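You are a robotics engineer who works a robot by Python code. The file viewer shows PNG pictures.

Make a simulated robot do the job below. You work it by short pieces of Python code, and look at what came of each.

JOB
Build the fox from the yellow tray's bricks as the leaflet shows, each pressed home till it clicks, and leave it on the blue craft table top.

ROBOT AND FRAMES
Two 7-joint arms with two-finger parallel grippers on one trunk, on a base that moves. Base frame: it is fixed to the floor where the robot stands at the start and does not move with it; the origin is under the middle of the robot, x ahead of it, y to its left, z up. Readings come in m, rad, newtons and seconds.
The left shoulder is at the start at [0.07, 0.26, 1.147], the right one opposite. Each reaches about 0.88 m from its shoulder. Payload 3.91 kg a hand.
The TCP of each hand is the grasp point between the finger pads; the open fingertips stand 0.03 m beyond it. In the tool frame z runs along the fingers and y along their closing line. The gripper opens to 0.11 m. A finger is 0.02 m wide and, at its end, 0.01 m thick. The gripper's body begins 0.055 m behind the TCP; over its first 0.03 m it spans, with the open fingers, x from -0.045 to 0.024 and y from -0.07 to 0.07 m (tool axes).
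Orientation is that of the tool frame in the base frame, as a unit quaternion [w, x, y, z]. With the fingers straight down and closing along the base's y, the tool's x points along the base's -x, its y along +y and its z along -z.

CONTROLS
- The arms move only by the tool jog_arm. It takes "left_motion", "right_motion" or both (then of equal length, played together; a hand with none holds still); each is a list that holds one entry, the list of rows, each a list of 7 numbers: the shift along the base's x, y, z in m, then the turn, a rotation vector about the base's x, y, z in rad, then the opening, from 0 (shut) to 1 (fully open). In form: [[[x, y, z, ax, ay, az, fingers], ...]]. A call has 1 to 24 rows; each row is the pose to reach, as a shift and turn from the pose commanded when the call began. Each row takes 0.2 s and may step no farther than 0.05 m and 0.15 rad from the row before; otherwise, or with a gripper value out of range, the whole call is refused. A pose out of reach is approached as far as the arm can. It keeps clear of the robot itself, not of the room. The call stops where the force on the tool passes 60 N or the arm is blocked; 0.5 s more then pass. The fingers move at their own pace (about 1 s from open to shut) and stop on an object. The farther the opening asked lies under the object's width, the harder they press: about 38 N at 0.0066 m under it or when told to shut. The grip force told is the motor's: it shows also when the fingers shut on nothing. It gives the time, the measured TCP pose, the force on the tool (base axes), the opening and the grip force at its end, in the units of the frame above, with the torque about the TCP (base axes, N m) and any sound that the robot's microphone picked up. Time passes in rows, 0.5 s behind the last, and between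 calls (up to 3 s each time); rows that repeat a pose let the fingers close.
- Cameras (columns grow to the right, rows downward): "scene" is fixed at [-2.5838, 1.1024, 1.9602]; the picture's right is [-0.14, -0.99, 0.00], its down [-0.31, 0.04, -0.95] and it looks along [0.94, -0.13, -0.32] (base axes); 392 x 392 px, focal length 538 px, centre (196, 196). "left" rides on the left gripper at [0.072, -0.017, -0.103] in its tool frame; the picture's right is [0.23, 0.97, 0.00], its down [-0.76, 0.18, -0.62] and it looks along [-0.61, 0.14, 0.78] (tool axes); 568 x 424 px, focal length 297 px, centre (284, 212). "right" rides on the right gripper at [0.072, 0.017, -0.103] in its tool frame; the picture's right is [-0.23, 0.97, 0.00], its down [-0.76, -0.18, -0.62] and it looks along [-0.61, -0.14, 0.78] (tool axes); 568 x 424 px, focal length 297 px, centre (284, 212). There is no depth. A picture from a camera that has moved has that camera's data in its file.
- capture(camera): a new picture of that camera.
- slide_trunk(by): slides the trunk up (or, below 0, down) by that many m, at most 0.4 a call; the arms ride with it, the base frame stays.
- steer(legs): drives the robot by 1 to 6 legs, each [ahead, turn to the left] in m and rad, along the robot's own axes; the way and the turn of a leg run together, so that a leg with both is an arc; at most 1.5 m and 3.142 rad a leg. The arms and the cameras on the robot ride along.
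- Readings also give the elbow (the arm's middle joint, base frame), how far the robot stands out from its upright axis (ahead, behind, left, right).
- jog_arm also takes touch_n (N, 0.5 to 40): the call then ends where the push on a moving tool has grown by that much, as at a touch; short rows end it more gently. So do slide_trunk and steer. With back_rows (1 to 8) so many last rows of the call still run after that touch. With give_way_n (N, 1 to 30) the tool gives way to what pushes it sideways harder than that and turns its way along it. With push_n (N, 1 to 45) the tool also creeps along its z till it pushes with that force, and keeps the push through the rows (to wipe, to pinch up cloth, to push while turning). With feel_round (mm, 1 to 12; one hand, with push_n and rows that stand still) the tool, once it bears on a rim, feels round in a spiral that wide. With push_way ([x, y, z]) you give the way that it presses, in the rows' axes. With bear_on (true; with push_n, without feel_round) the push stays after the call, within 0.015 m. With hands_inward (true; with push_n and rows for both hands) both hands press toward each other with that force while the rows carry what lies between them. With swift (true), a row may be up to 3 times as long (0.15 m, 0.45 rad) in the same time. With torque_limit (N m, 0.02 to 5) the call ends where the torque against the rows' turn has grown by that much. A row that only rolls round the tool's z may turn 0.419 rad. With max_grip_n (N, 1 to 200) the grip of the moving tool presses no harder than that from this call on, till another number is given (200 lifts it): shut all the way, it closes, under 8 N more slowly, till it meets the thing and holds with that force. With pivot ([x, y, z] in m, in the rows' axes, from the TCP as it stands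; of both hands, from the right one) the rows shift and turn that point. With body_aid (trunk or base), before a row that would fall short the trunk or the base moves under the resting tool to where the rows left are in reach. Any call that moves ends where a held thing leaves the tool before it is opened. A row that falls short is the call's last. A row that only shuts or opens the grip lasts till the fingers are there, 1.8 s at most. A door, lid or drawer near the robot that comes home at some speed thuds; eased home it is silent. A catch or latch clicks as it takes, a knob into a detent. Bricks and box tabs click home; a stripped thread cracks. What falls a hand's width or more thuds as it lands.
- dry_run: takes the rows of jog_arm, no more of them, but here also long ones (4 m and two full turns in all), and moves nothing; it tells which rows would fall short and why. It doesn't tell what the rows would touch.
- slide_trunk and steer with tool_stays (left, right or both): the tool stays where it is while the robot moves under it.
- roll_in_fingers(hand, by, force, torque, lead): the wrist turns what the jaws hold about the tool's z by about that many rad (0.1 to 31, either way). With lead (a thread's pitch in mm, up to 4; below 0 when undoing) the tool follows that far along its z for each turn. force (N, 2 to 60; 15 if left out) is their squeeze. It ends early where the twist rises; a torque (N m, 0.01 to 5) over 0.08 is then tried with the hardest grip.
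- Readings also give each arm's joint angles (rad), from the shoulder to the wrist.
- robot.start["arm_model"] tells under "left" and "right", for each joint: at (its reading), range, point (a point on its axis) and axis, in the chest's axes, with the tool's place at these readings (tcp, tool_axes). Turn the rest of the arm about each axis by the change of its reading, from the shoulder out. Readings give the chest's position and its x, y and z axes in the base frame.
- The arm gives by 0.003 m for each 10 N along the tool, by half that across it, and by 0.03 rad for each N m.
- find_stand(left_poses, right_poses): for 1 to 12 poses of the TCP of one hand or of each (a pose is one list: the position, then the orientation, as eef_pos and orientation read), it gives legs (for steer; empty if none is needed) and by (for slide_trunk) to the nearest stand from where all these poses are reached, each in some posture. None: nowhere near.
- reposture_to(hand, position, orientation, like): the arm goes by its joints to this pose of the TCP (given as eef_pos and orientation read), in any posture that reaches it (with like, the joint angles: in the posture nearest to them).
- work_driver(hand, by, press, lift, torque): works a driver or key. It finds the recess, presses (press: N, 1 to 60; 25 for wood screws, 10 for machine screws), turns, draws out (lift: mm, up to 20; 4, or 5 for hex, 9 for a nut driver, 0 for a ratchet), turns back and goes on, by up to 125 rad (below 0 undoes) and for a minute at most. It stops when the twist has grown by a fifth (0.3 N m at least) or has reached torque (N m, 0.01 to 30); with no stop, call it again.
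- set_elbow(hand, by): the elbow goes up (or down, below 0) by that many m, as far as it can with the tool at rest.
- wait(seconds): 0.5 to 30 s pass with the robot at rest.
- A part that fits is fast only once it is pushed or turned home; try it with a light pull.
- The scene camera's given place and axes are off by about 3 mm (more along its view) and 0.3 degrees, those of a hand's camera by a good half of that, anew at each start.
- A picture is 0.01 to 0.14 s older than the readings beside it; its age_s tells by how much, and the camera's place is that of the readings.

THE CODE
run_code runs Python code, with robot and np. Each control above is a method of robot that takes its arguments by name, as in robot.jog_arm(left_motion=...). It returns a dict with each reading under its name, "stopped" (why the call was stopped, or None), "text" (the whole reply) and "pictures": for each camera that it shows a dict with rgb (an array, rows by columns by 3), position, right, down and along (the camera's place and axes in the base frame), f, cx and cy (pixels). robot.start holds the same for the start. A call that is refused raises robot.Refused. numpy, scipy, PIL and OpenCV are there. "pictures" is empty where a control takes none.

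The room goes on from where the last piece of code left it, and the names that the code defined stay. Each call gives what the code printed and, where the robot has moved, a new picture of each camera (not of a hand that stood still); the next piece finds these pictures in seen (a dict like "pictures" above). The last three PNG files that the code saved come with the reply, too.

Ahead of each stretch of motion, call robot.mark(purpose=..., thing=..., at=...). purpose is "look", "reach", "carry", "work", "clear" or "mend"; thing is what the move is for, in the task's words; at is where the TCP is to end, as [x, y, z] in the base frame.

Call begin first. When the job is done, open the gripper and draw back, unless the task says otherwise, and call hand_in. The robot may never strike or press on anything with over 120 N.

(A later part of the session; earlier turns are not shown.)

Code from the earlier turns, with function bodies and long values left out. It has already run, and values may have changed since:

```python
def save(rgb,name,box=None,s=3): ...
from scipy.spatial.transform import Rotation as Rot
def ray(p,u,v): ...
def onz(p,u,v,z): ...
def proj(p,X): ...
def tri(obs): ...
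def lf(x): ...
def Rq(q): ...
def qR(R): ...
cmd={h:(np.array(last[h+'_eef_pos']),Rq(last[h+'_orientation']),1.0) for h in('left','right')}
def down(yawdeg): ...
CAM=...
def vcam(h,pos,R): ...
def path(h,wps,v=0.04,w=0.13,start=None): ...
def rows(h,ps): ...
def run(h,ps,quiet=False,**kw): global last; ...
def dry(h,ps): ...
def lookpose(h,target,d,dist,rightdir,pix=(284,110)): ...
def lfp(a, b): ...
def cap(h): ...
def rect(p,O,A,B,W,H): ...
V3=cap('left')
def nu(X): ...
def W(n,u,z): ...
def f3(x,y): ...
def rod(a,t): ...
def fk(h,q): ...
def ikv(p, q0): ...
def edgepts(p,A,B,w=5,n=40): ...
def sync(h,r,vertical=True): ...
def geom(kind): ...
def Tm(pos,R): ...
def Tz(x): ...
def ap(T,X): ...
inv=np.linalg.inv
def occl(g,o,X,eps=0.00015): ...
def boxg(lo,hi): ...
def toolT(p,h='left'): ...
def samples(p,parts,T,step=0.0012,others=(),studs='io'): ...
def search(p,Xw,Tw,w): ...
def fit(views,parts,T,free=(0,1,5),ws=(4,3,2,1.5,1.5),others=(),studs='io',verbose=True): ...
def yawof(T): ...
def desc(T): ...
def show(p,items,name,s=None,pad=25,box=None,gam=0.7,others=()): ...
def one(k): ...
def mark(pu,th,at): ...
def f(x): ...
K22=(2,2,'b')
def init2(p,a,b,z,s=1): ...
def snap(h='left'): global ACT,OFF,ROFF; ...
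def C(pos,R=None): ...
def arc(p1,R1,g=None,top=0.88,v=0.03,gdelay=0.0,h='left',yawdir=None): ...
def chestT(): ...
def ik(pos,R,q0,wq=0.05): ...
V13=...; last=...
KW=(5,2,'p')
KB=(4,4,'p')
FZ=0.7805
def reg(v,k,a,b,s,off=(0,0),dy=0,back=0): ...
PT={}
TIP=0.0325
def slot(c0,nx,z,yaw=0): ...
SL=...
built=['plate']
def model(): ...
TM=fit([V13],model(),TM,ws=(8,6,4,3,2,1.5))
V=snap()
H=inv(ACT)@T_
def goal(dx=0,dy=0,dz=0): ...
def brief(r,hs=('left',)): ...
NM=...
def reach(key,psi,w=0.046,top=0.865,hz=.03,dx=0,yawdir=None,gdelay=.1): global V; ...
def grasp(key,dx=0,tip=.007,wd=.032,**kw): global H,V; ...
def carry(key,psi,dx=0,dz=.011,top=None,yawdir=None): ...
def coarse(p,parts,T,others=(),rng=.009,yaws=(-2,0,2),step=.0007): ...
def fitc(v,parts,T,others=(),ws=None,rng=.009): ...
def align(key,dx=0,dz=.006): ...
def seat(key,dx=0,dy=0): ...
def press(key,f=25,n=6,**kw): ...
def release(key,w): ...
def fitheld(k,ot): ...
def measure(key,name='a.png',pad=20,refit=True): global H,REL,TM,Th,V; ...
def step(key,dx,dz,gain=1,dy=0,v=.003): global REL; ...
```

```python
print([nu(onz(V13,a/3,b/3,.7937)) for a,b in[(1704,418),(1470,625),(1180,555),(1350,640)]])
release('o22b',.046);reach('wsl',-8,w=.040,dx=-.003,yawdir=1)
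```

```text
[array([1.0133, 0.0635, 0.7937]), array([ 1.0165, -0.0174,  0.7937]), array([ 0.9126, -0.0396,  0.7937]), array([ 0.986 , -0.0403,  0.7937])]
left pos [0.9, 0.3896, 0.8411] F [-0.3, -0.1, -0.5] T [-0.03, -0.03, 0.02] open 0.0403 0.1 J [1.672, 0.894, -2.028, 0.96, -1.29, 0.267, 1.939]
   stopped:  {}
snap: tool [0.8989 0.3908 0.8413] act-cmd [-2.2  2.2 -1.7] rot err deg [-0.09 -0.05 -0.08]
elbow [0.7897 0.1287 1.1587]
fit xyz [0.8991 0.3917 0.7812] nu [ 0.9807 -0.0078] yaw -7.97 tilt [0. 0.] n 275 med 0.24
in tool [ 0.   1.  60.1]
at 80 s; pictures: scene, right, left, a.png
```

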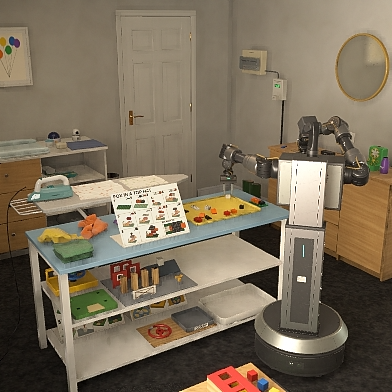

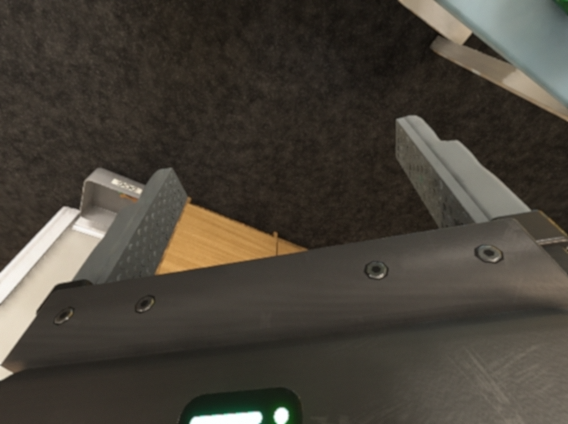

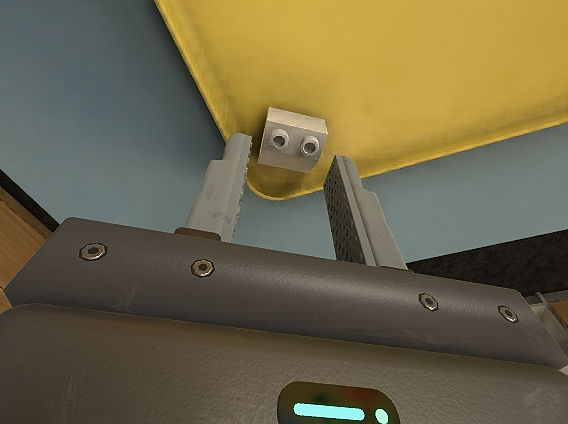

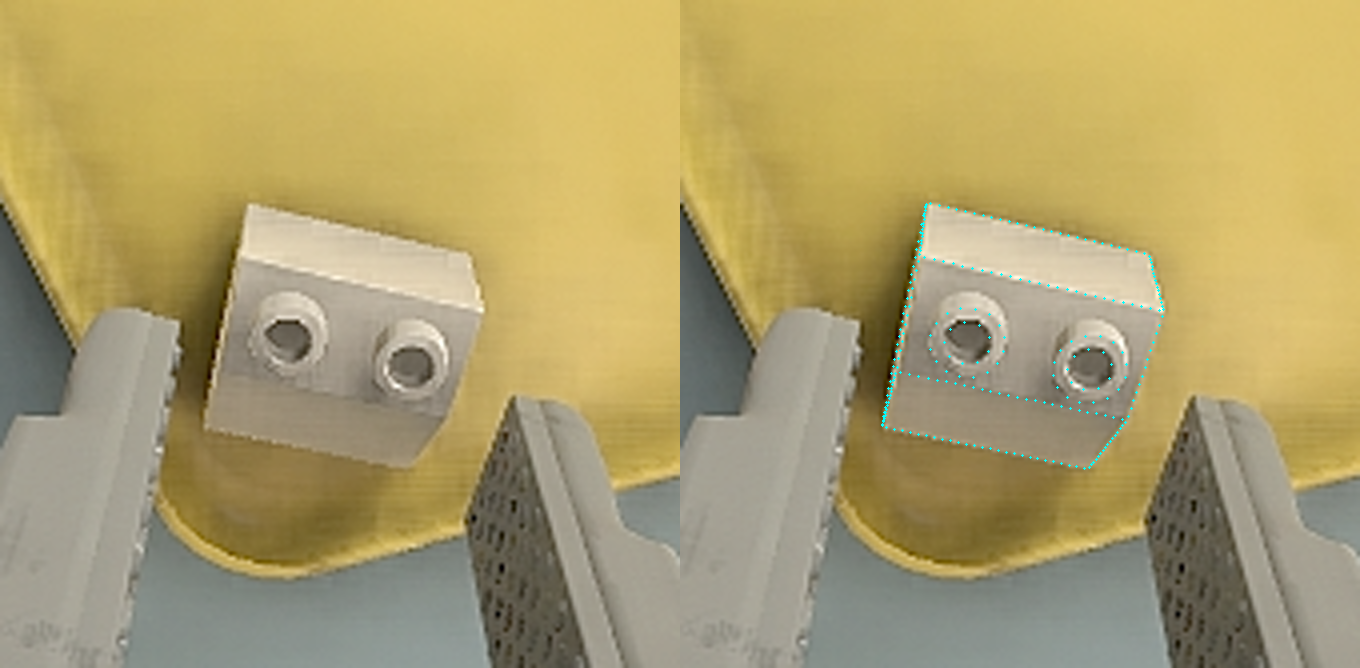

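```python
def grasp(key,dx=0,dy=0,tip=.007,wd=.032,**kw):
    global H,V
    k,T_=PT[key];psi0=yawof(ACT)-180;psi=psi0+(yawof(T_)-psi0+45)%90-45
    tg=ap(T_,[dx,dy,TIP+tip]);p_,R_=C(tg,down(psi));mark('reach',NM[key],tg)
    ps=path('left',[(p_+[0,0,(cmd['left'][0][2]-p_[2])*.7],R_,None,0.012),(p_,R_,None,0.008)])
    r=run('left',ps,quiet=True,**kw)
    if r['stopped'] or abs(r['left_ft_force'][2])>3: brief(r);raise RuntimeError('touched')
    V=snap();T_=fitc(V,one(k),T_,rng=.005);H=inv(ACT)@T_;print('before closing',(H[:3,3]*1e3).round(1))
    r=run('left',path('left',[(None,None,(wd-.018)/.11)]));V=snap()
    T_=fitc(V,one(k),ACT@H,rng=.005);H=inv(ACT)@T_;print('in hand',(H[:3,3]*1e3).round(2))
    ray_=H[:3,3]-[0,0,.015]-CAM['left']['p'];H[:3,3]+=ray_/ray_[1]*(.00033-H[1,3])*.4;print('used',(H[:3,3]*1e3).round(2))
    assert not r['stopped'] and abs(r['left_opening']-wd)<0.004
grasp('wsl',dx=-.003,dy=.001,tip=.006,touch_n=3);carry('wsl',yawof(TM),dz=.010,yawdir=-1)
```

```text
snap: tool [0.8964 0.3942 0.8202] act-cmd [-2.1  3.3 -1.2] rot err deg [-0.22 -0.19 -0.25]
fit xyz [0.8996 0.3927 0.7817] nu [ 0.9815 -0.0072] yaw -7.80 tilt [0. 0.] n 275 med 0.21
before closing [-3.3 -1.  38.4]
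left pos [0.8976, 0.3925, 0.8203] F [0.0, -0.3, -0.7] T [0.0, 0.02, 0.01] open 0.0304 37.5 J [1.625, 0.901, -2.016, 0.96, -1.25, 0.257, 1.941]
   stopped:  {'left_mean force': [-0.13, -0.19, -0.16]}
snap: tool [0.8959 0.3932 0.8216] act-cmd [-2.6  2.3  0.2] rot err deg [-0.15 -0.25 -0.3 ]
fit xyz [0.8993 0.3931 0.7824] nu [ 0.9815 -0.0067] yaw -7.90 tilt [-0.06 -0.07] n 164 med 0.26
in hand [-3.27  0.47 39.3 ]
used [-3.06  0.41 38.94]
left pos [0.8004, 0.2205, 0.8511] F [0.1, -0.2, -0.7] T [0.01, 0.0, 0.01] open 0.0304 37.5 J [1.84, 0.784, -2.169, 1.648, -1.154, 0.155, 0.108]
   stopped:  {}
snap: tool [0.8016 0.2192 0.8521] act-cmd [ 1.1 -1.8 -0.1] rot err deg [ 0.04 -0.09  0.05]
fit xyz [0.7489 0.2082 0.7784] nu [ 0.7688 -0.1144] yaw -156.09 tilt [0. 0.] n 550 med 0.19
in hand [-3.01  0.25 38.94] free [-3.18  0.33 39.3 ] | REL mm [-1.65 11.56  9.16] yaw 0.42
at 87 s; pictures: scene, left, a.png
```

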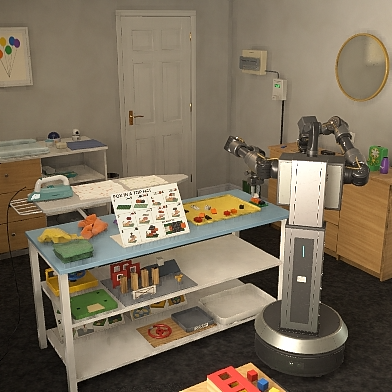

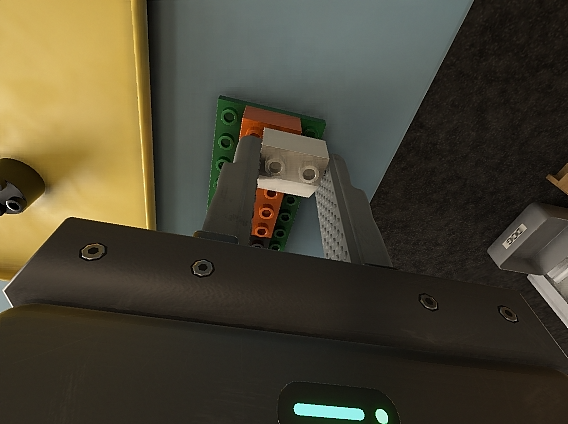

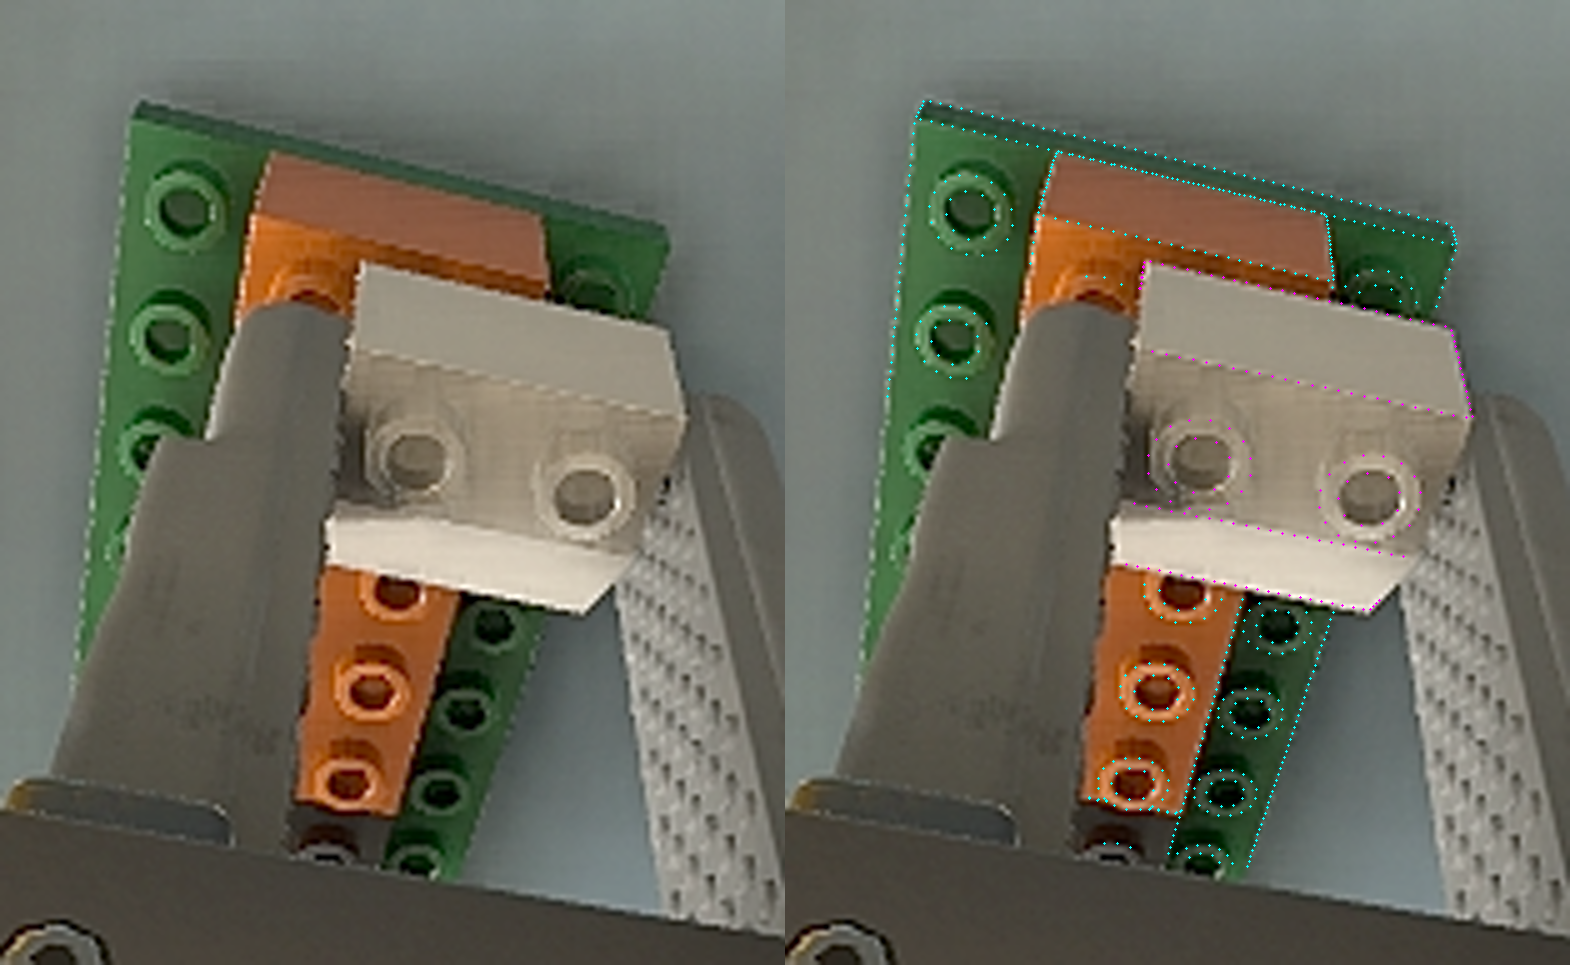

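```python
def servo(key,dx=.0001,dy=-.0001,zt=.0044,tol=.00035,nmax=5):
    for i in range(nmax):
        d,y=REL
        if abs(d[0]-dx)<tol and abs(d[1]-dy)<tol and d[2]<zt+.0007 and abs(y)<.6: print('ALIGNED');return True
        step(key,dx,zt if d[2]>zt+.0002 or d[2]<.0038 else d[2],.85,dy=dy,v=.002)
    d,y=REL
    return abs(d[0]-dx)<tol and abs(d[1]-dy)<tol
step('wsl',0,.0065,.92,v=.005);ok=servo('wsl')
```

```text
left pos [0.7948, 0.2298, 0.8491] F [0.4, -0.1, 0.0] T [0.02, 0.01, -0.04] open 0.0304 38.0 J [1.841, 0.812, -2.173, 1.682, -1.152, 0.138, 0.103]
   stopped:  {}
snap: tool [0.7928 0.2275 0.8491] act-cmd [-2.  -2.6 -0.5] rot err deg [-0.   -0.04 -0.04]
fit xyz [0.7473 0.2077 0.7779] nu [ 0.7672 -0.1142] yaw -156.07 tilt [0. 0.] n 600 med 0.19
in hand [-3.01  0.28 38.94] free [-3.16  0.34 39.27] | REL mm [1.4  0.67 6.57] yaw -0.03
left pos [0.7932, 0.2316, 0.8475] F [0.4, 0.4, -0.6] T [-0.03, -0.01, 0.01] open 0.0304 38.3 J [1.838, 0.815, -2.175, 1.682, -1.148, 0.133, 0.103]
   stopped:  {}
snap: tool [0.7933 0.2291 0.8465] act-cmd [-2.2 -2.  -0.8] rot err deg [ 0.14 -0.16 -0.12]
fit xyz [0.7482 0.2085 0.777 ] nu [ 0.7683 -0.1139] yaw -156.11 tilt [0. 0.] n 576 med 0.19
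in hand [-3.    0.26 38.94] free [-2.85  0.19 38.61] | REL mm [ 1.28 -0.39  4.97] yaw 0.12
left pos [0.7941, 0.2313, 0.8472] F [-0.5, 0.2, 0.0] T [-0.04, 0.02, -0.03] open 0.0304 38.3 J [1.836, 0.813, -2.175, 1.676, -1.148, 0.136, 0.098]
   stopped:  {}
snap: tool [0.796  0.2282 0.8463] act-cmd [-0.5 -3.1 -0.5] rot err deg [-0.   -0.14  0.04]
fit xyz [0.7497 0.2074 0.7768] nu [ 0.7692 -0.1155] yaw -156.01 tilt [0. 0.] n 568 med 0.19
in hand [-3.02  0.25 38.94] free [-2.93  0.21 38.77] | REL mm [0.17 0.06 4.89] yaw 0.07
ALIGNED
at 89 s; pictures: scene, left, a.png
```

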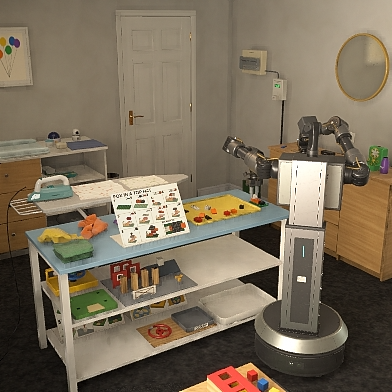

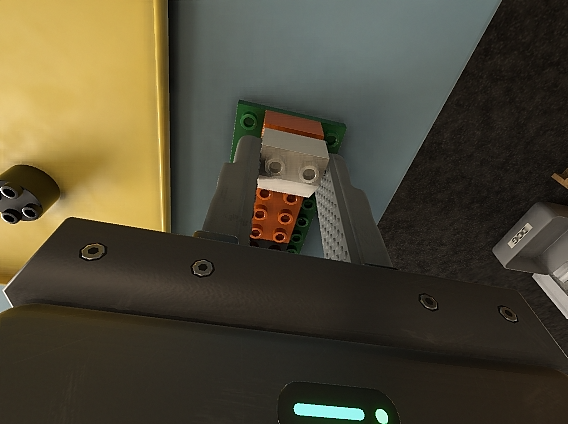

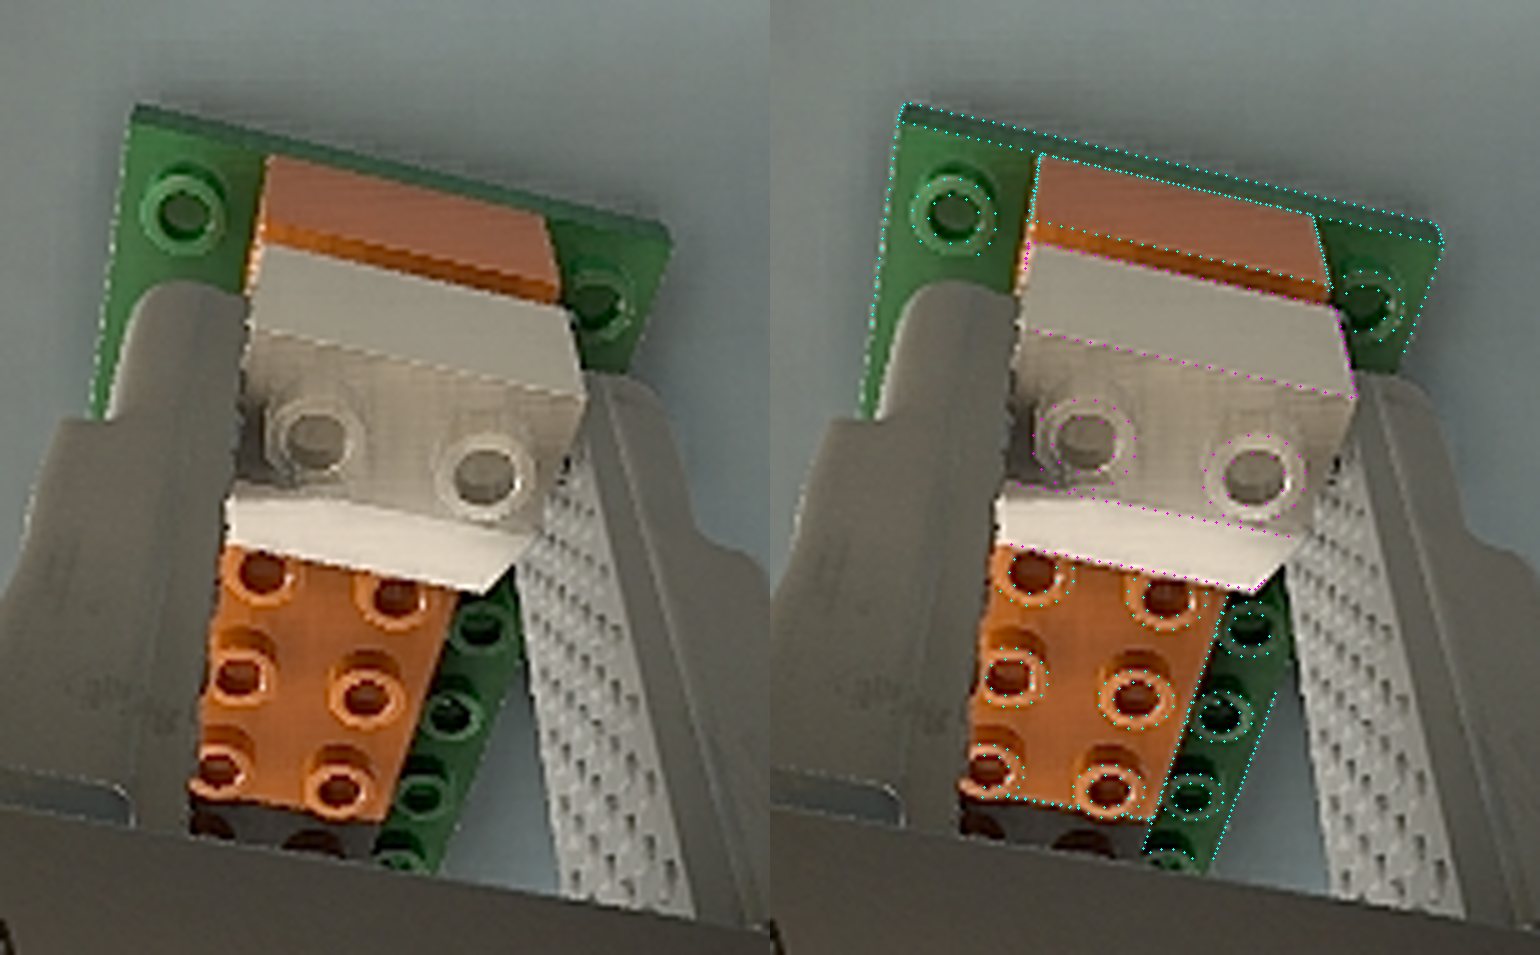

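```python
def enter(key,dx=.0001,dy=-.0001,**kw):
    step(key,dx,.0028,.3,dy=dy,v=.001);d,y=REL
    if abs(d[0]-dx)<.00055 and abs(d[1]-dy)<.00055: return press(key,**kw)
    print('NOT PRESSED')
r=enter('wsl')
```

```text
left pos [0.7952, 0.2308, 0.8461] F [0.0, 1.4, 3.6] T [0.02, 0.01, 0.04] open 0.0304 37.9 J [1.834, 0.812, -2.175, 1.674, -1.148, 0.136, 0.096]
   stopped:  {}
snap: tool [0.7964 0.2286 0.8457] act-cmd [-0.2 -2.7  1. ] rot err deg [ 0.05 -0.18  0.03]
fit xyz [0.7497 0.2075 0.7769] nu [ 0.7693 -0.1154] yaw -156.17 tilt [0. 0.] n 568 med 0.18
in hand [-3.    0.25 38.94] free [-2.62  0.04 38.13] | REL mm [-0.37 -0.17  4.22] yaw 0.20
left pos [0.7944, 0.2308, 0.8411] F [0.9, 4.6, 24.9] T [0.17, 0.26, -0.02] open 0.0304 38.3 J [1.82, 0.806, -2.173, 1.656, -1.145, 0.136, 0.087]
   stopped:  {'left_mean force': [0.78, 2.8, 17.9], 'heard': 'click'}
snap: tool [0.796  0.2278 0.8425] act-cmd [-0.6 -3.5 12.4] rot err deg [ 0.29 -0.12  0.01]
fit xyz [0.7492 0.2069 0.7772] nu [ 0.7686 -0.1157] yaw -156.18 tilt [0. 0.] n 524 med 0.19
in hand [-3.02  0.24 38.94] free [-2.98  0.22 38.85] | REL mm [-0.38 -0.13  0.82] yaw 0.28
at 92 s; pictures: scene, left, a.png
```

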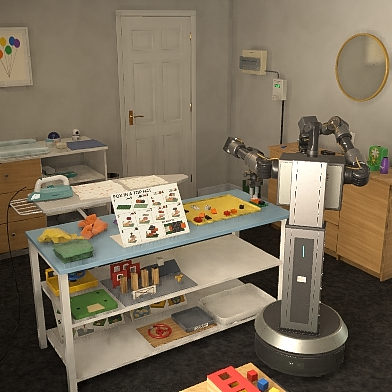

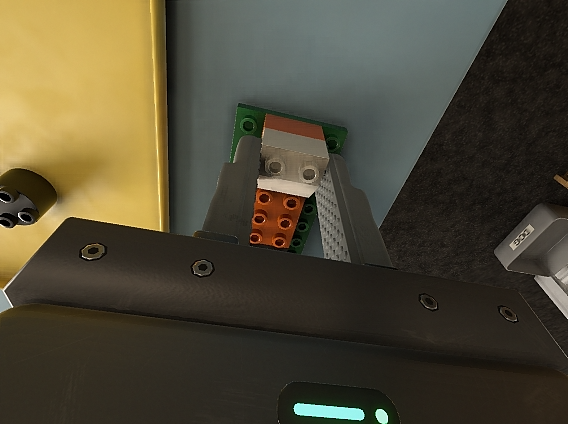

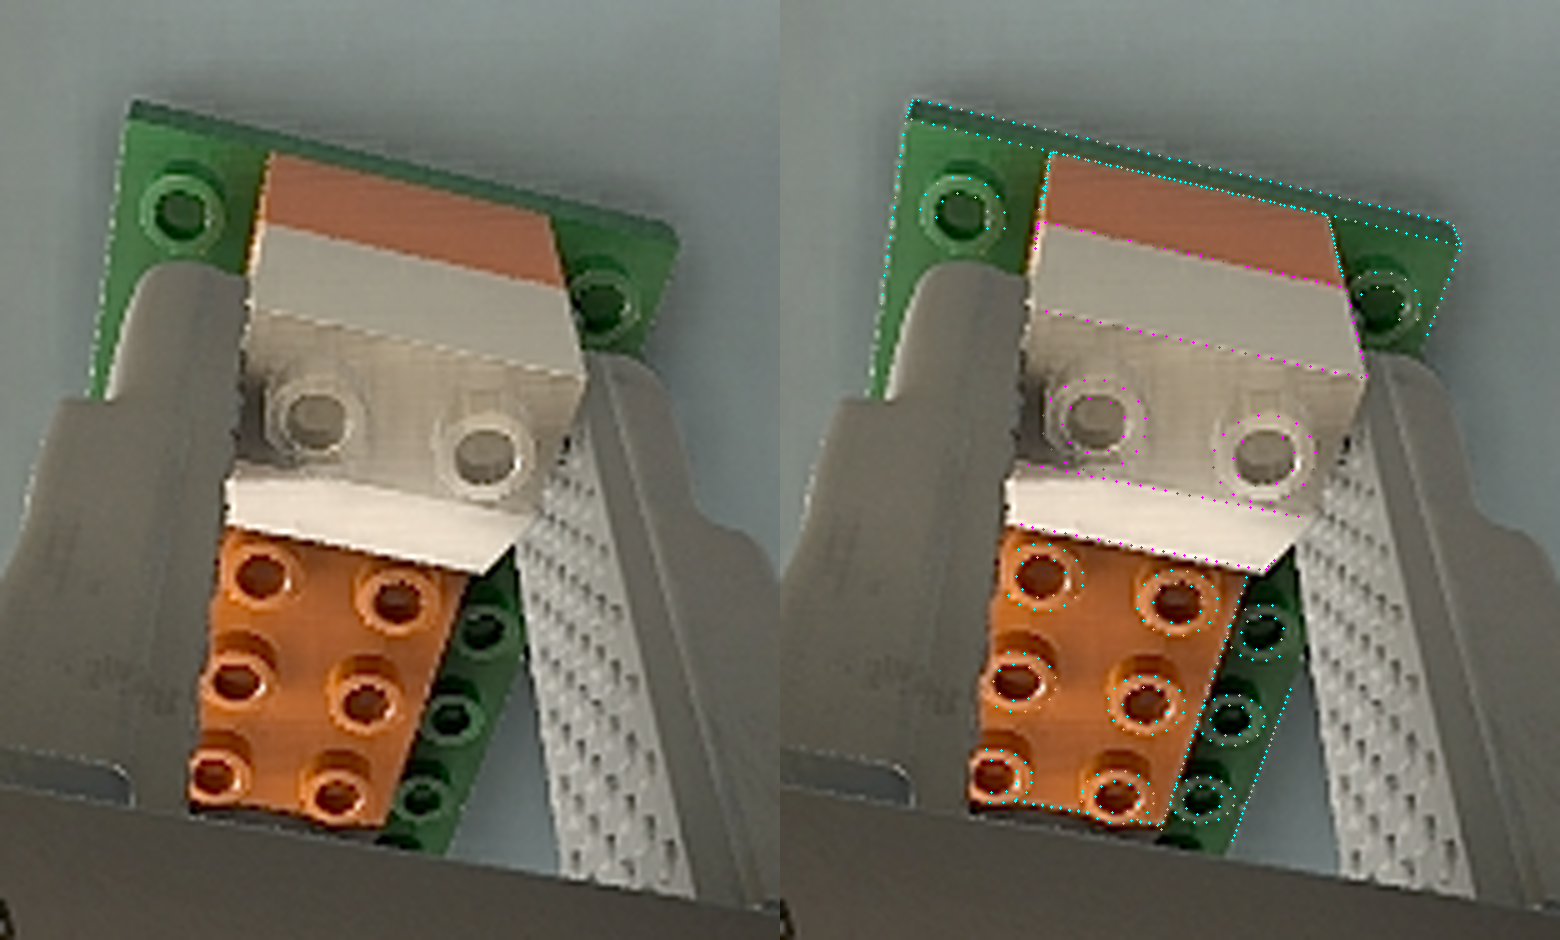

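```python
def release(key,w):
    global V,TM
    mark('clear',NM[key],ACT[:3,3]);up=last['left_ft_force'][2]*.00044-.0005
    r=run('left',path('left',[(cmd['left'][0]+[0,0,up],None,None,.006),(None,None,w/.11)]))
    if key not in built: built.append(key)
    V=snap();TM=fitc(V,model(),TM,rng=.007);print('part in tool after release',((inv(ACT)@TM@SL[key][1])[:3,3]*1e3).round(1))
def carry(key,psi,dx=0,dz=.011,top=None,yawdir=None):
    Tt=TM@SL[key][1];Tt[2,3]=.7775+SL[key][1][2,3];R=down(psi)
    tg=Tt[:3,3]+TM[:3,:3]@[dx,0,dz]-R.apply(H[:3,3]);mark('carry',NM[key],tg-TM[:3,:3]@[dx,0,dz])
    r=run('left',arc(tg-[-.0005,-.0022,0],R,top=top or max(.865,tg[2]+.025),v=0.03,yawdir=yawdir));measure(key)
_arc=arc
def arc(p1,R1,**kw):
    ps=_arc(p1,R1,**kw);c=cmd['left']
    mid=lambda a,b:((a[0]+b[0])/2,Rot.from_rotvec((b[1]*a[1].inv()).as_rotvec()/2)*a[1],a[2])
    return [mid(c,ps[0])]+ps[:-1]+[mid(ps[-2],ps[-1]),ps[-1]]
release('wsl',.048)
ps=arc([*PT['osl2'][1][:2,3],.843],down(-27.4),top=.89,v=.03,yawdir=1);print(len(ps));dry('left',ps[-24:])
```

```text
left pos [0.7947, 0.2309, 0.841] F [0.7, -0.3, -0.3] T [0.0, 0.01, 0.04] open 0.0484 0.0 J [1.824, 0.817, -2.168, 1.669, -1.143, 0.134, 0.089]
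   stopped:  {}
snap: tool [0.7955 0.2288 0.8431] act-cmd [-1.1 -2.5  2.5] rot err deg [-0.23 -0.03  0.  ]
fit xyz [0.7486 0.2079 0.778 ] nu [ 0.7684 -0.1146] yaw -156.24 tilt [0. 0.] n 1225 med 0.24
part in tool after release [-3.3  0.1 39.4]
21
left hand would fall short: row 11, 12, 13, 14, 15, 16, 17, 18, 19, 20, 21 (row 11: joint 3, 5 at its end (1 is at the shoulder); short by 0.019 m and 0.087 rad; another posture of the arm reaches the last pose; with body_aid the robot looks for a place from which the rows are in reach)
at 93 s; pictures: scene, left
```

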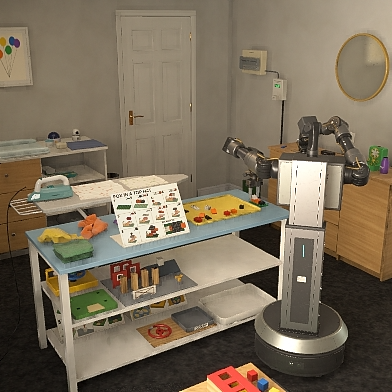

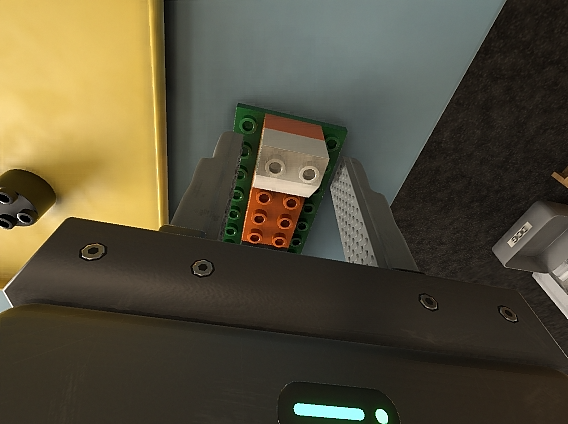

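```python
for dzc in (0.0,0.06,0.11):
    q=np.array(last['left_joint angles']);print('trunk',dzc)
    for n,u,z in [(.82,-.11,.89),(.8,0,.89),(.79,.08,.89),(.78,.14,.89),(.77,.2,.89),(.76,.27,.88),(.754,.35,.86),(.754,.35,.82),(.70,.41,.82),(.9,.41,.814)]:
        q,e=ik(W(n,u,z-dzc),down(-100),q,wq=.3);pts=fk('left',q)[2];print('  ',n,u,z,q.round(2),'%.3f'%e,(nu(ap(chestT(),pts[3]))+[0,0,dzc]).round(2))
```

```text
trunk 0.0
   0.82 -0.11 0.89 [ 1.92  0.83 -2.15  1.71 -1.23  0.19  1.08] 0.006 [0.78 0.11 1.23]
   0.8 0 0.89 [ 2.03  1.13 -2.19  1.99 -1.31  0.09  1.06] 0.005 [0.78 0.23 1.21]
   0.79 0.08 0.89 [ 2.09  1.37 -2.15  2.11 -1.46  0.05  0.95] 0.007 [0.75 0.31 1.18]
   0.78 0.14 0.89 [ 2.48  1.47 -2.57  2.14 -1.47  0.02  0.86] 1.961 [0.73 0.35 1.17]
   0.77 0.2 0.89 [ 2.41  1.53 -2.57  2.08 -1.47 -0.04  0.77] 6.760 [0.72 0.36 1.15]
   0.76 0.27 0.88 [ 1.37  1.93 -1.47  2.14 -1.47  0.01  0.46] 0.017 [0.62 0.45 1.17]
   0.754 0.35 0.86 [ 1.07  2.08 -1.51  2.01 -1.12  0.06  0.19] 0.002 [0.58 0.47 1.23]
   0.754 0.35 0.82 [ 0.99  2.03 -1.62  1.97 -0.95  0.01  0.19] 0.001 [0.6  0.46 1.22]
   0.7 0.41 0.82 [ 0.99  2.19 -1.8   2.   -0.8   0.03  0.03] 0.004 [0.54 0.48 1.25]
   0.9 0.41 0.814 [ 0.82  1.74 -1.41  1.2  -1.07  0.31 -0.21] 0.017 [0.68 0.4  1.18]
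trunk 0.06
   0.82 -0.11 0.89 [ 1.77  0.83 -2.12  1.66 -1.16  0.1   1.06] 0.005 [0.79 0.11 1.25]
   0.8 0 0.89 [ 1.83  1.12 -2.15  1.94 -1.21 -0.02  1.02] 0.004 [0.78 0.22 1.24]
   0.79 0.08 0.89 [ 1.85  1.36 -2.11  2.05 -1.3  -0.07  0.91] 0.005 [0.75 0.3  1.22]
   0.78 0.14 0.89 [ 1.81  1.55 -2.03  2.11 -1.38 -0.1   0.78] 0.007 [0.72 0.36 1.2 ]
   0.77 0.2 0.89 [ 1.62  1.72 -1.82  2.12 -1.4  -0.11  0.63] 0.008 [0.68 0.41 1.2 ]
   0.76 0.27 0.88 [ 1.31  1.89 -1.67  2.08 -1.23 -0.09  0.41] 0.004 [0.63 0.45 1.23]
   0.754 0.35 0.86 [ 1.16  2.   -1.75  1.94 -0.99 -0.03  0.15] 0.002 [0.6  0.46 1.26]
   0.754 0.35 0.82 [ 1.17  1.94 -1.9   1.89 -0.86 -0.07  0.14] 0.001 [0.61 0.46 1.24]
   0.7 0.41 0.82 [ 1.11  2.08 -2.02  1.92 -0.69 -0.05 -0.  ] 0.003 [0.57 0.48 1.27]
   0.9 0.41 0.814 [ 1.14  1.65 -1.86  1.12 -0.92  0.32 -0.19] 0.011 [0.69 0.39 1.2 ]
trunk 0.11
   0.82 -0.11 0.89 [ 1.64  0.81 -2.09  1.59 -1.1   0.04  1.02] 0.005 [0.79 0.1  1.26]
   0.8 0 0.89 [ 1.66  1.11 -2.11  1.87 -1.12 -0.09  0.98] 0.003 [0.79 0.21 1.26]
   0.79 0.08 0.89 [ 1.65  1.33 -2.08  1.98 -1.16 -0.15  0.86] 0.004 [0.76 0.29 1.25]
   0.78 0.14 0.89 [ 1.61  1.51 -2.03  2.03 -1.19 -0.18  0.73] 0.004 [0.73 0.35 1.25]
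   0.77 0.2 0.89 [ 1.52  1.68 -1.95  2.05 -1.19 -0.19  0.58] 0.005 [0.69 0.4  1.25]
   0.76 0.27 0.88 [ 1.36  1.83 -1.9   2.   -1.07 -0.16  0.36] 0.002 [0.64 0.44 1.26]
   0.754 0.35 0.86 [ 1.3   1.94 -1.99  1.86 -0.89 -0.09  0.12] 0.002 [0.61 0.46 1.28]
   0.754 0.35 0.82 [ 1.17  1.83 -2.09  1.8  -0.66 -0.08  0.14] 0.003 [0.64 0.44 1.27]
   0.7 0.41 0.82 [ 1.02  1.93 -2.18  1.83 -0.42 -0.05  0.04] 0.005 [0.61 0.45 1.3 ]
   0.9 0.41 0.814 [ 1.05  1.56 -2.02  1.06 -0.67  0.41 -0.06] 0.010 [0.71 0.37 1.23]
at 93 s; pictures: none, as the robot has not moved
```

```python
mark('clear',NM['wsl'],ACT[:3,3]+[0,0,.11])
r=robot.slide_trunk(by=0.11);last=r;brief(r);print(r['chest position'])
cmd['left']=(cmd['left'][0]+[0,0,.11],*cmd['left'][1:]);V=snap();TM=fitc(V,model(),TM)
ps=arc([*PT['osl2'][1][:2,3],.843],down(-27.4),top=.87,v=.03,yawdir=1);print(len(ps));d=dry('left',ps[-24:])
if 'every row' in d['text']: reach('osl2',-27.4,w=.04,dx=-.003,top=.87,yawdir=1)
```

```text
left pos [0.7959, 0.2313, 0.951] F [0.5, -0.6, -0.8] T [-0.03, 0.01, -0.02] open 0.0484 0.1 J [1.824, 0.813, -2.173, 1.667, -1.138, 0.133, 0.089]
   stopped:  {}
[0.1538, 0.0801, 1.2572]
snap: tool [0.7961 0.2278 0.9524] act-cmd [-0.5 -3.5  1.8] rot err deg [-0.33  0.04 -0.  ]
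fit xyz [0.7488 0.2068 0.7785] nu [ 0.7682 -0.1156] yaw -156.30 tilt [0. 0.] n 1738 med 0.20
19
every row is in reach
left pos [0.5469, 0.6251, 0.8444] F [0.1, 0.1, -0.1] T [-0.01, -0.01, 0.0] open 0.0402 0.1 J [1.733, 2.011, -2.208, 1.805, -1.107, -0.173, 1.279]
   stopped:  {}
snap: tool [0.547  0.6281 0.8441] act-cmd [-1.4  1.8  1.1] rot err deg [-0.15  0.01 -0.38]
elbow [0.5853 0.4705 1.2201]
fit xyz [0.5475 0.6284 0.7799] nu [0.7558 0.3514] yaw 152.74 tilt [0. 0.] n 264 med 0.21
in tool [-0.3  0.7 64.2]
at 99 s; pictures: scene, right, left, a.png
```

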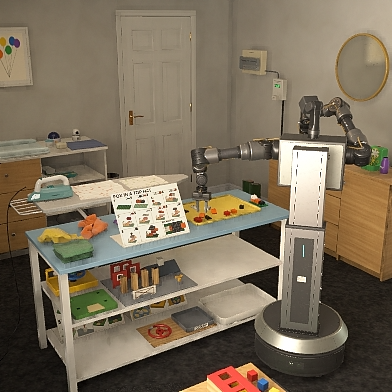

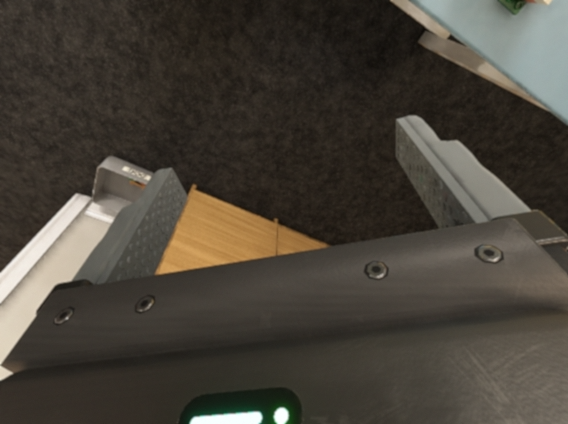

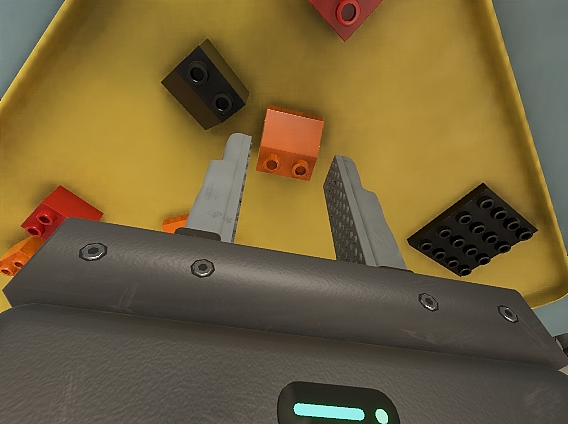

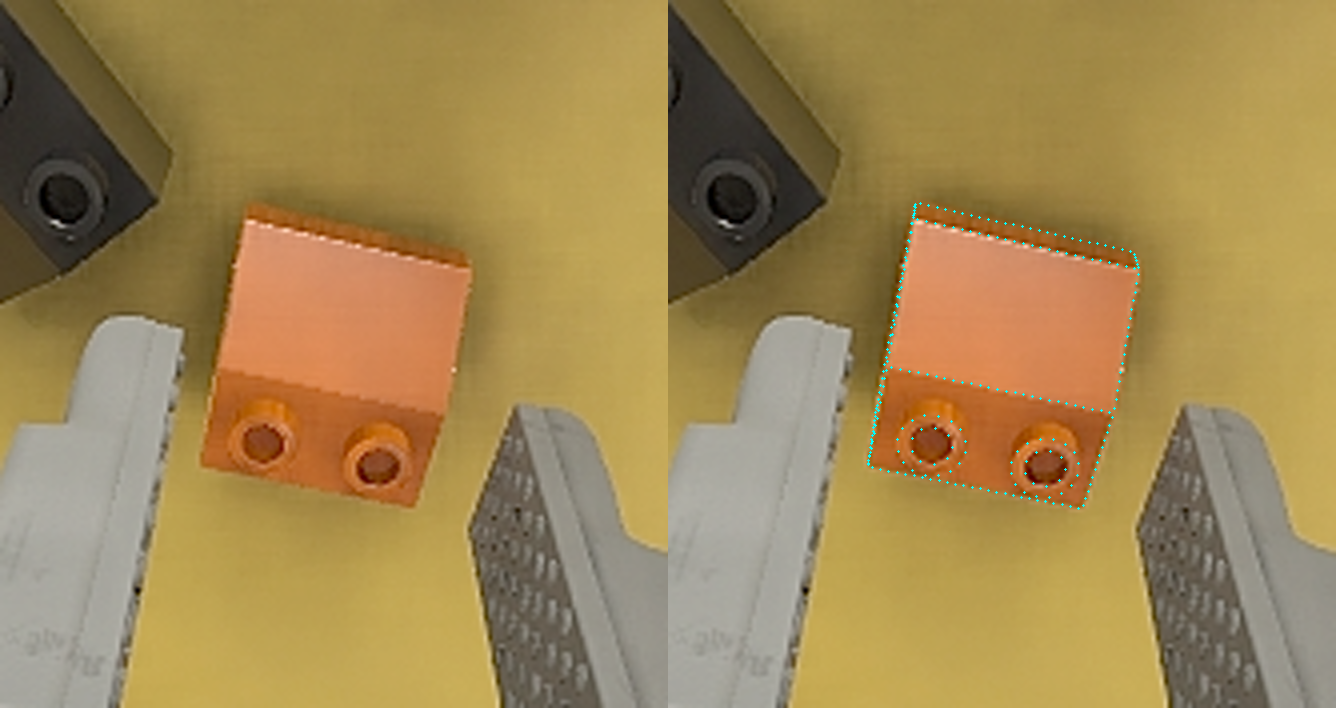

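```python
PT['bpl']=(KB,reg(V,KB,(426,248),(525,236),1,dy=45))
PT['wpl']=(KW,fitc(V3,one(KW),reg(V3,KW,(460,806),(603,945),6)))
c=onz(V3,150/6,780/6,FZ+.0237);PT['w22']=(K22,fit([V3],one(K22),coarse(V3,one(K22),Tz([c[0],c[1],FZ,0]),yaws=range(0,90,4))))
show(V3,[(one(PT[k][0]),PT[k][1]) for k in('w22','wpl','bpl')],'b.png')
grasp('osl2',dx=-.003,tip=.006);carry('osl2',yawof(TM),dz=.010,yawdir=-1)
```

```text
fit xyz [0.6548 0.7407 0.7805] nu [0.8994 0.4103] yaw 130.05 tilt [0. 0.] n 688 med 0.21
fit xyz [0.7202 0.6439 0.7805] nu [0.9198 0.2953] yaw 24.50 tilt [0. 0.] n 253 med 0.23
fit xyz [0.7278 0.6416 0.7759] nu [0.9258 0.2901] yaw 24.10 tilt [0. 0.] n 257 med 0.21
fit xyz [0.6861 0.5663 0.7805] nu [0.8571 0.2382] yaw 48.73 tilt [0. 0.] n 289 med 0.16
snap: tool [0.5504 0.6274 0.8205] act-cmd [-1.3  2.2  3.2] rot err deg [ 0.24 -0.06 -0.44]
fit xyz [0.5467 0.6291 0.7814] nu [0.7553 0.3523] yaw 152.60 tilt [0. 0.] n 264 med 0.22
before closing [ 3.9 -0.5 39.1]
left pos [0.5514, 0.6249, 0.8187] F [-0.4, 0.4, 0.3] T [-0.02, 0.0, -0.03] open 0.0304 37.9 J [1.77, 1.967, -2.339, 1.758, -1.007, -0.183, 1.283]
   stopped:  {'left_mean force': [-0.13, 0.08, -0.11]}
snap: tool [0.5504 0.6276 0.8201] act-cmd [-1.2  2.4  2.8] rot err deg [ 0.21 -0.04 -0.45]
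fit xyz [0.5477 0.6298 0.7813] nu [0.7565 0.3526] yaw 152.47 tilt [0.02 0.03] n 180 med 0.22
in hand [ 3.37  0.44 38.82]
used [ 3.52  0.39 38.55]
left pos [0.746, 0.2077, 0.8535] F [-0.3, -0.4, 0.4] T [-0.01, 0.01, 0.02] open 0.0304 37.6 J [1.534, 0.789, -2.051, 1.721, -1.073, -0.096, 0.175]
   stopped:  {}
snap: tool [0.7456 0.2054 0.8536] act-cmd [-0.3 -2.6  1.9] rot err deg [0.01 0.17 0.  ]
fit xyz [0.7496 0.2078 0.7774] nu [ 0.7693 -0.115 ] yaw -156.38 tilt [0. 0.] n 921 med 0.28
in hand [ 3.54  0.2  38.55] free [ 3.7   0.11 38.23] | REL mm [ 1.22  0.81 11.99] yaw 0.74
at 105 s; pictures: scene, left, b.png, a.png
```

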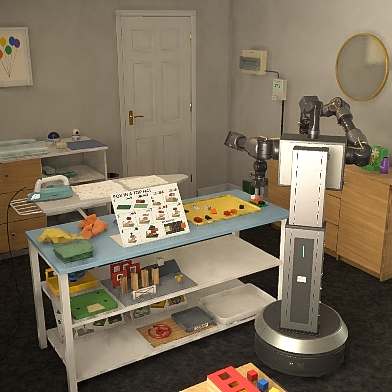

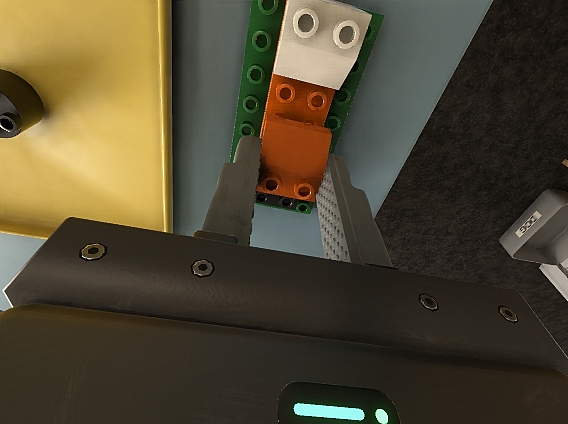

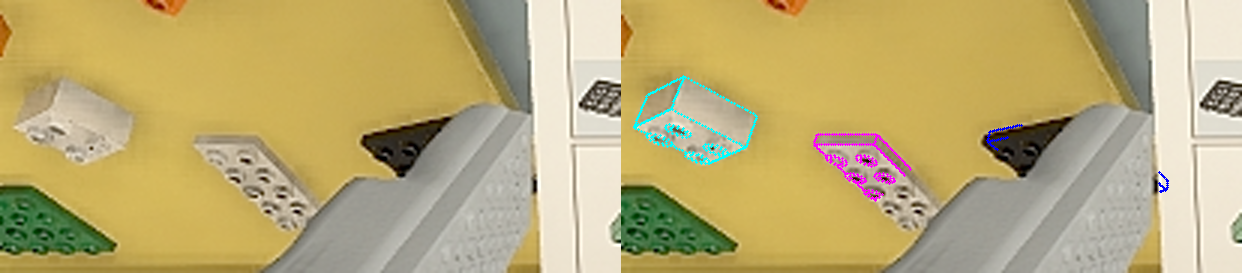

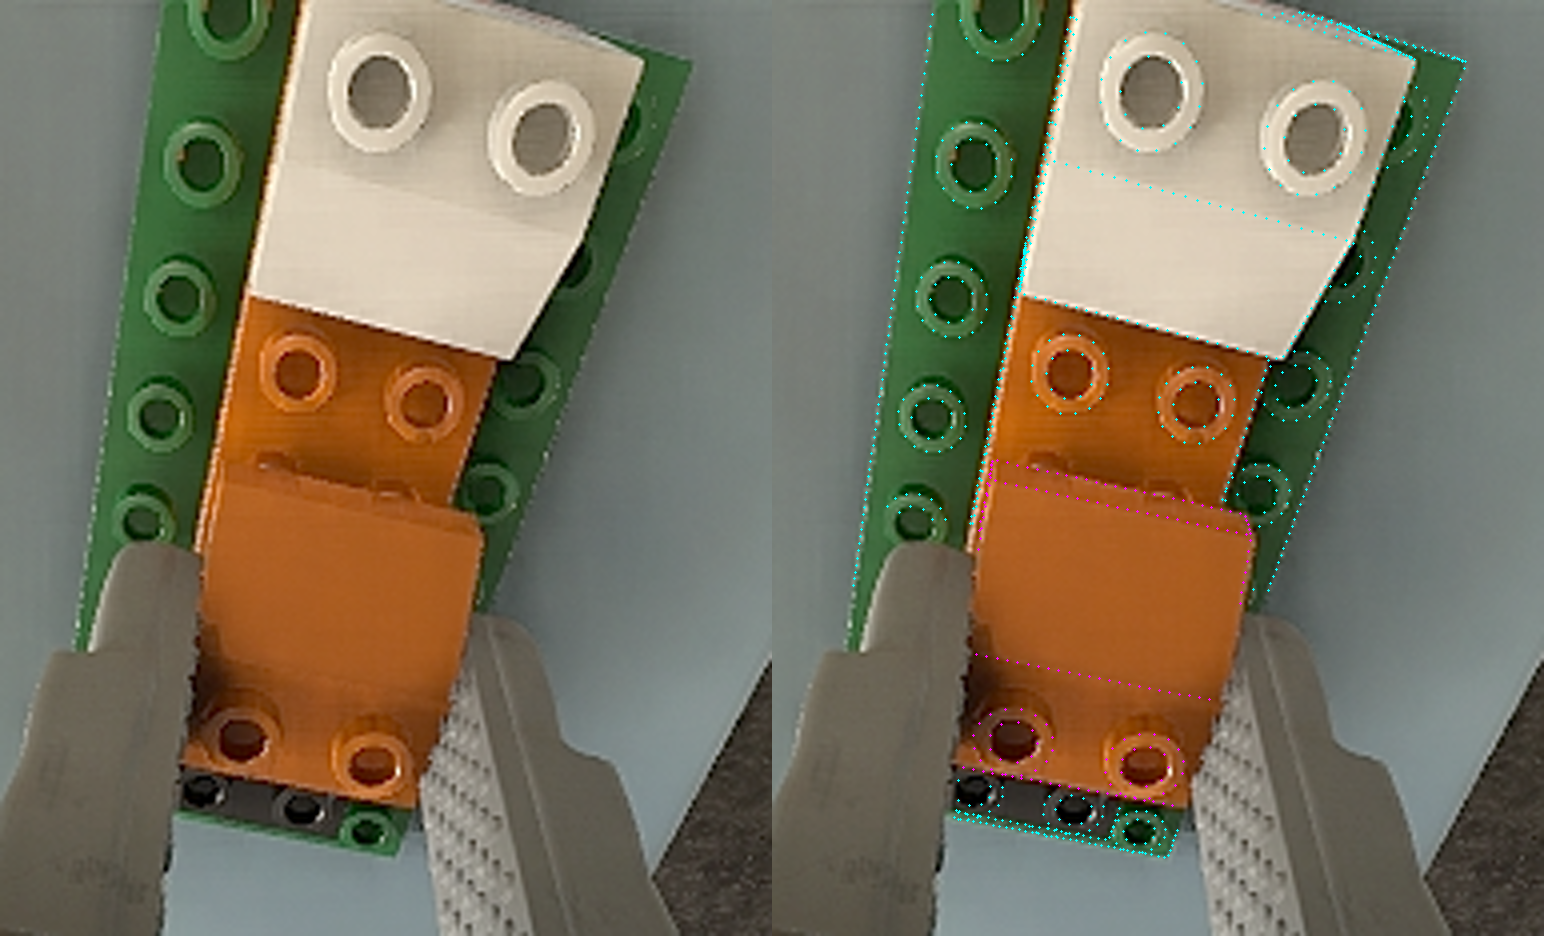

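```python
step('osl2',0,.0062,.8,v=.003);ok=servo('osl2',dx=0)
if ok: r=enter('osl2',dx=0)
```

```text
left pos [0.7448, 0.2083, 0.8475] F [0.3, -0.5, 0.2] T [0.0, -0.02, 0.01] open 0.0304 38.2 J [1.522, 0.787, -2.054, 1.71, -1.063, -0.101, 0.15]
   stopped:  {}
snap: tool [0.7444 0.2053 0.8479] act-cmd [-2.1 -3.6  2. ] rot err deg [ 0.    0.17 -0.37]
fit xyz [0.7486 0.2071 0.7773] nu [ 0.7681 -0.1153] yaw -156.44 tilt [0. 0.] n 890 med 0.30
in hand [ 3.54  0.19 38.55] free [ 3.85 -0.1  37.94] | REL mm [1.1  0.12 6.43] yaw -0.26
left pos [0.7467, 0.2094, 0.8456] F [-0.4, 0.1, -0.7] T [-0.02, 0.02, 0.05] open 0.0304 38.2 J [1.517, 0.785, -2.054, 1.7, -1.059, -0.099, 0.152]
   stopped:  {}
snap: tool [0.7462 0.2064 0.8465] act-cmd [-1.2 -3.1  2.7] rot err deg [ 0.02  0.11 -0.06]
fit xyz [0.7492 0.2078 0.7783] nu [ 0.769  -0.1149] yaw -156.32 tilt [0. 0.] n 920 med 0.30
in hand [ 3.54  0.19 38.55] free [ 3.82 -0.1  38.01] | REL mm [-0.12  0.18  4.05] yaw 0.14
ALIGNED
left pos [0.7468, 0.2097, 0.8455] F [0.4, -0.7, -0.8] T [0.02, 0.01, -0.02] open 0.0304 37.7 J [1.517, 0.785, -2.054, 1.7, -1.059, -0.099, 0.15]
   stopped:  {}
snap: tool [0.7463 0.2067 0.8463] act-cmd [-1.  -2.9  3.7] rot err deg [ 0.03  0.1  -0.05]
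fit xyz [0.7493 0.2078 0.7782] nu [ 0.769  -0.1149] yaw -156.30 tilt [0. 0.] n 924 med 0.30
in hand [ 3.54  0.14 38.55] free [ 3.76  0.04 38.12] | REL mm [-0.31 -0.06  3.95] yaw 0.29
left pos [0.7458, 0.211, 0.8447] F [-1.1, 4.9, 27.7] T [0.02, 0.23, -0.03] open 0.0304 37.9 J [1.51, 0.784, -2.051, 1.686, -1.056, -0.096, 0.14]
   stopped:  {'left_mean force': [-0.23, 3.63, 20.12]}
snap: tool [0.7466 0.2065 0.8454] act-cmd [-0.7 -3.  12.8] rot err deg [-0.12  0.06 -0.03]
fit xyz [0.7495 0.2074 0.7777] nu [ 0.7691 -0.1153] yaw -156.30 tilt [0. 0.] n 930 med 0.28
in hand [ 3.52  0.08 38.55] free [ 3.76 -0.02 38.07] | REL mm [-0.4  -0.19  3.52] yaw 0.27
at 109 s; pictures: scene, left, a.png
```

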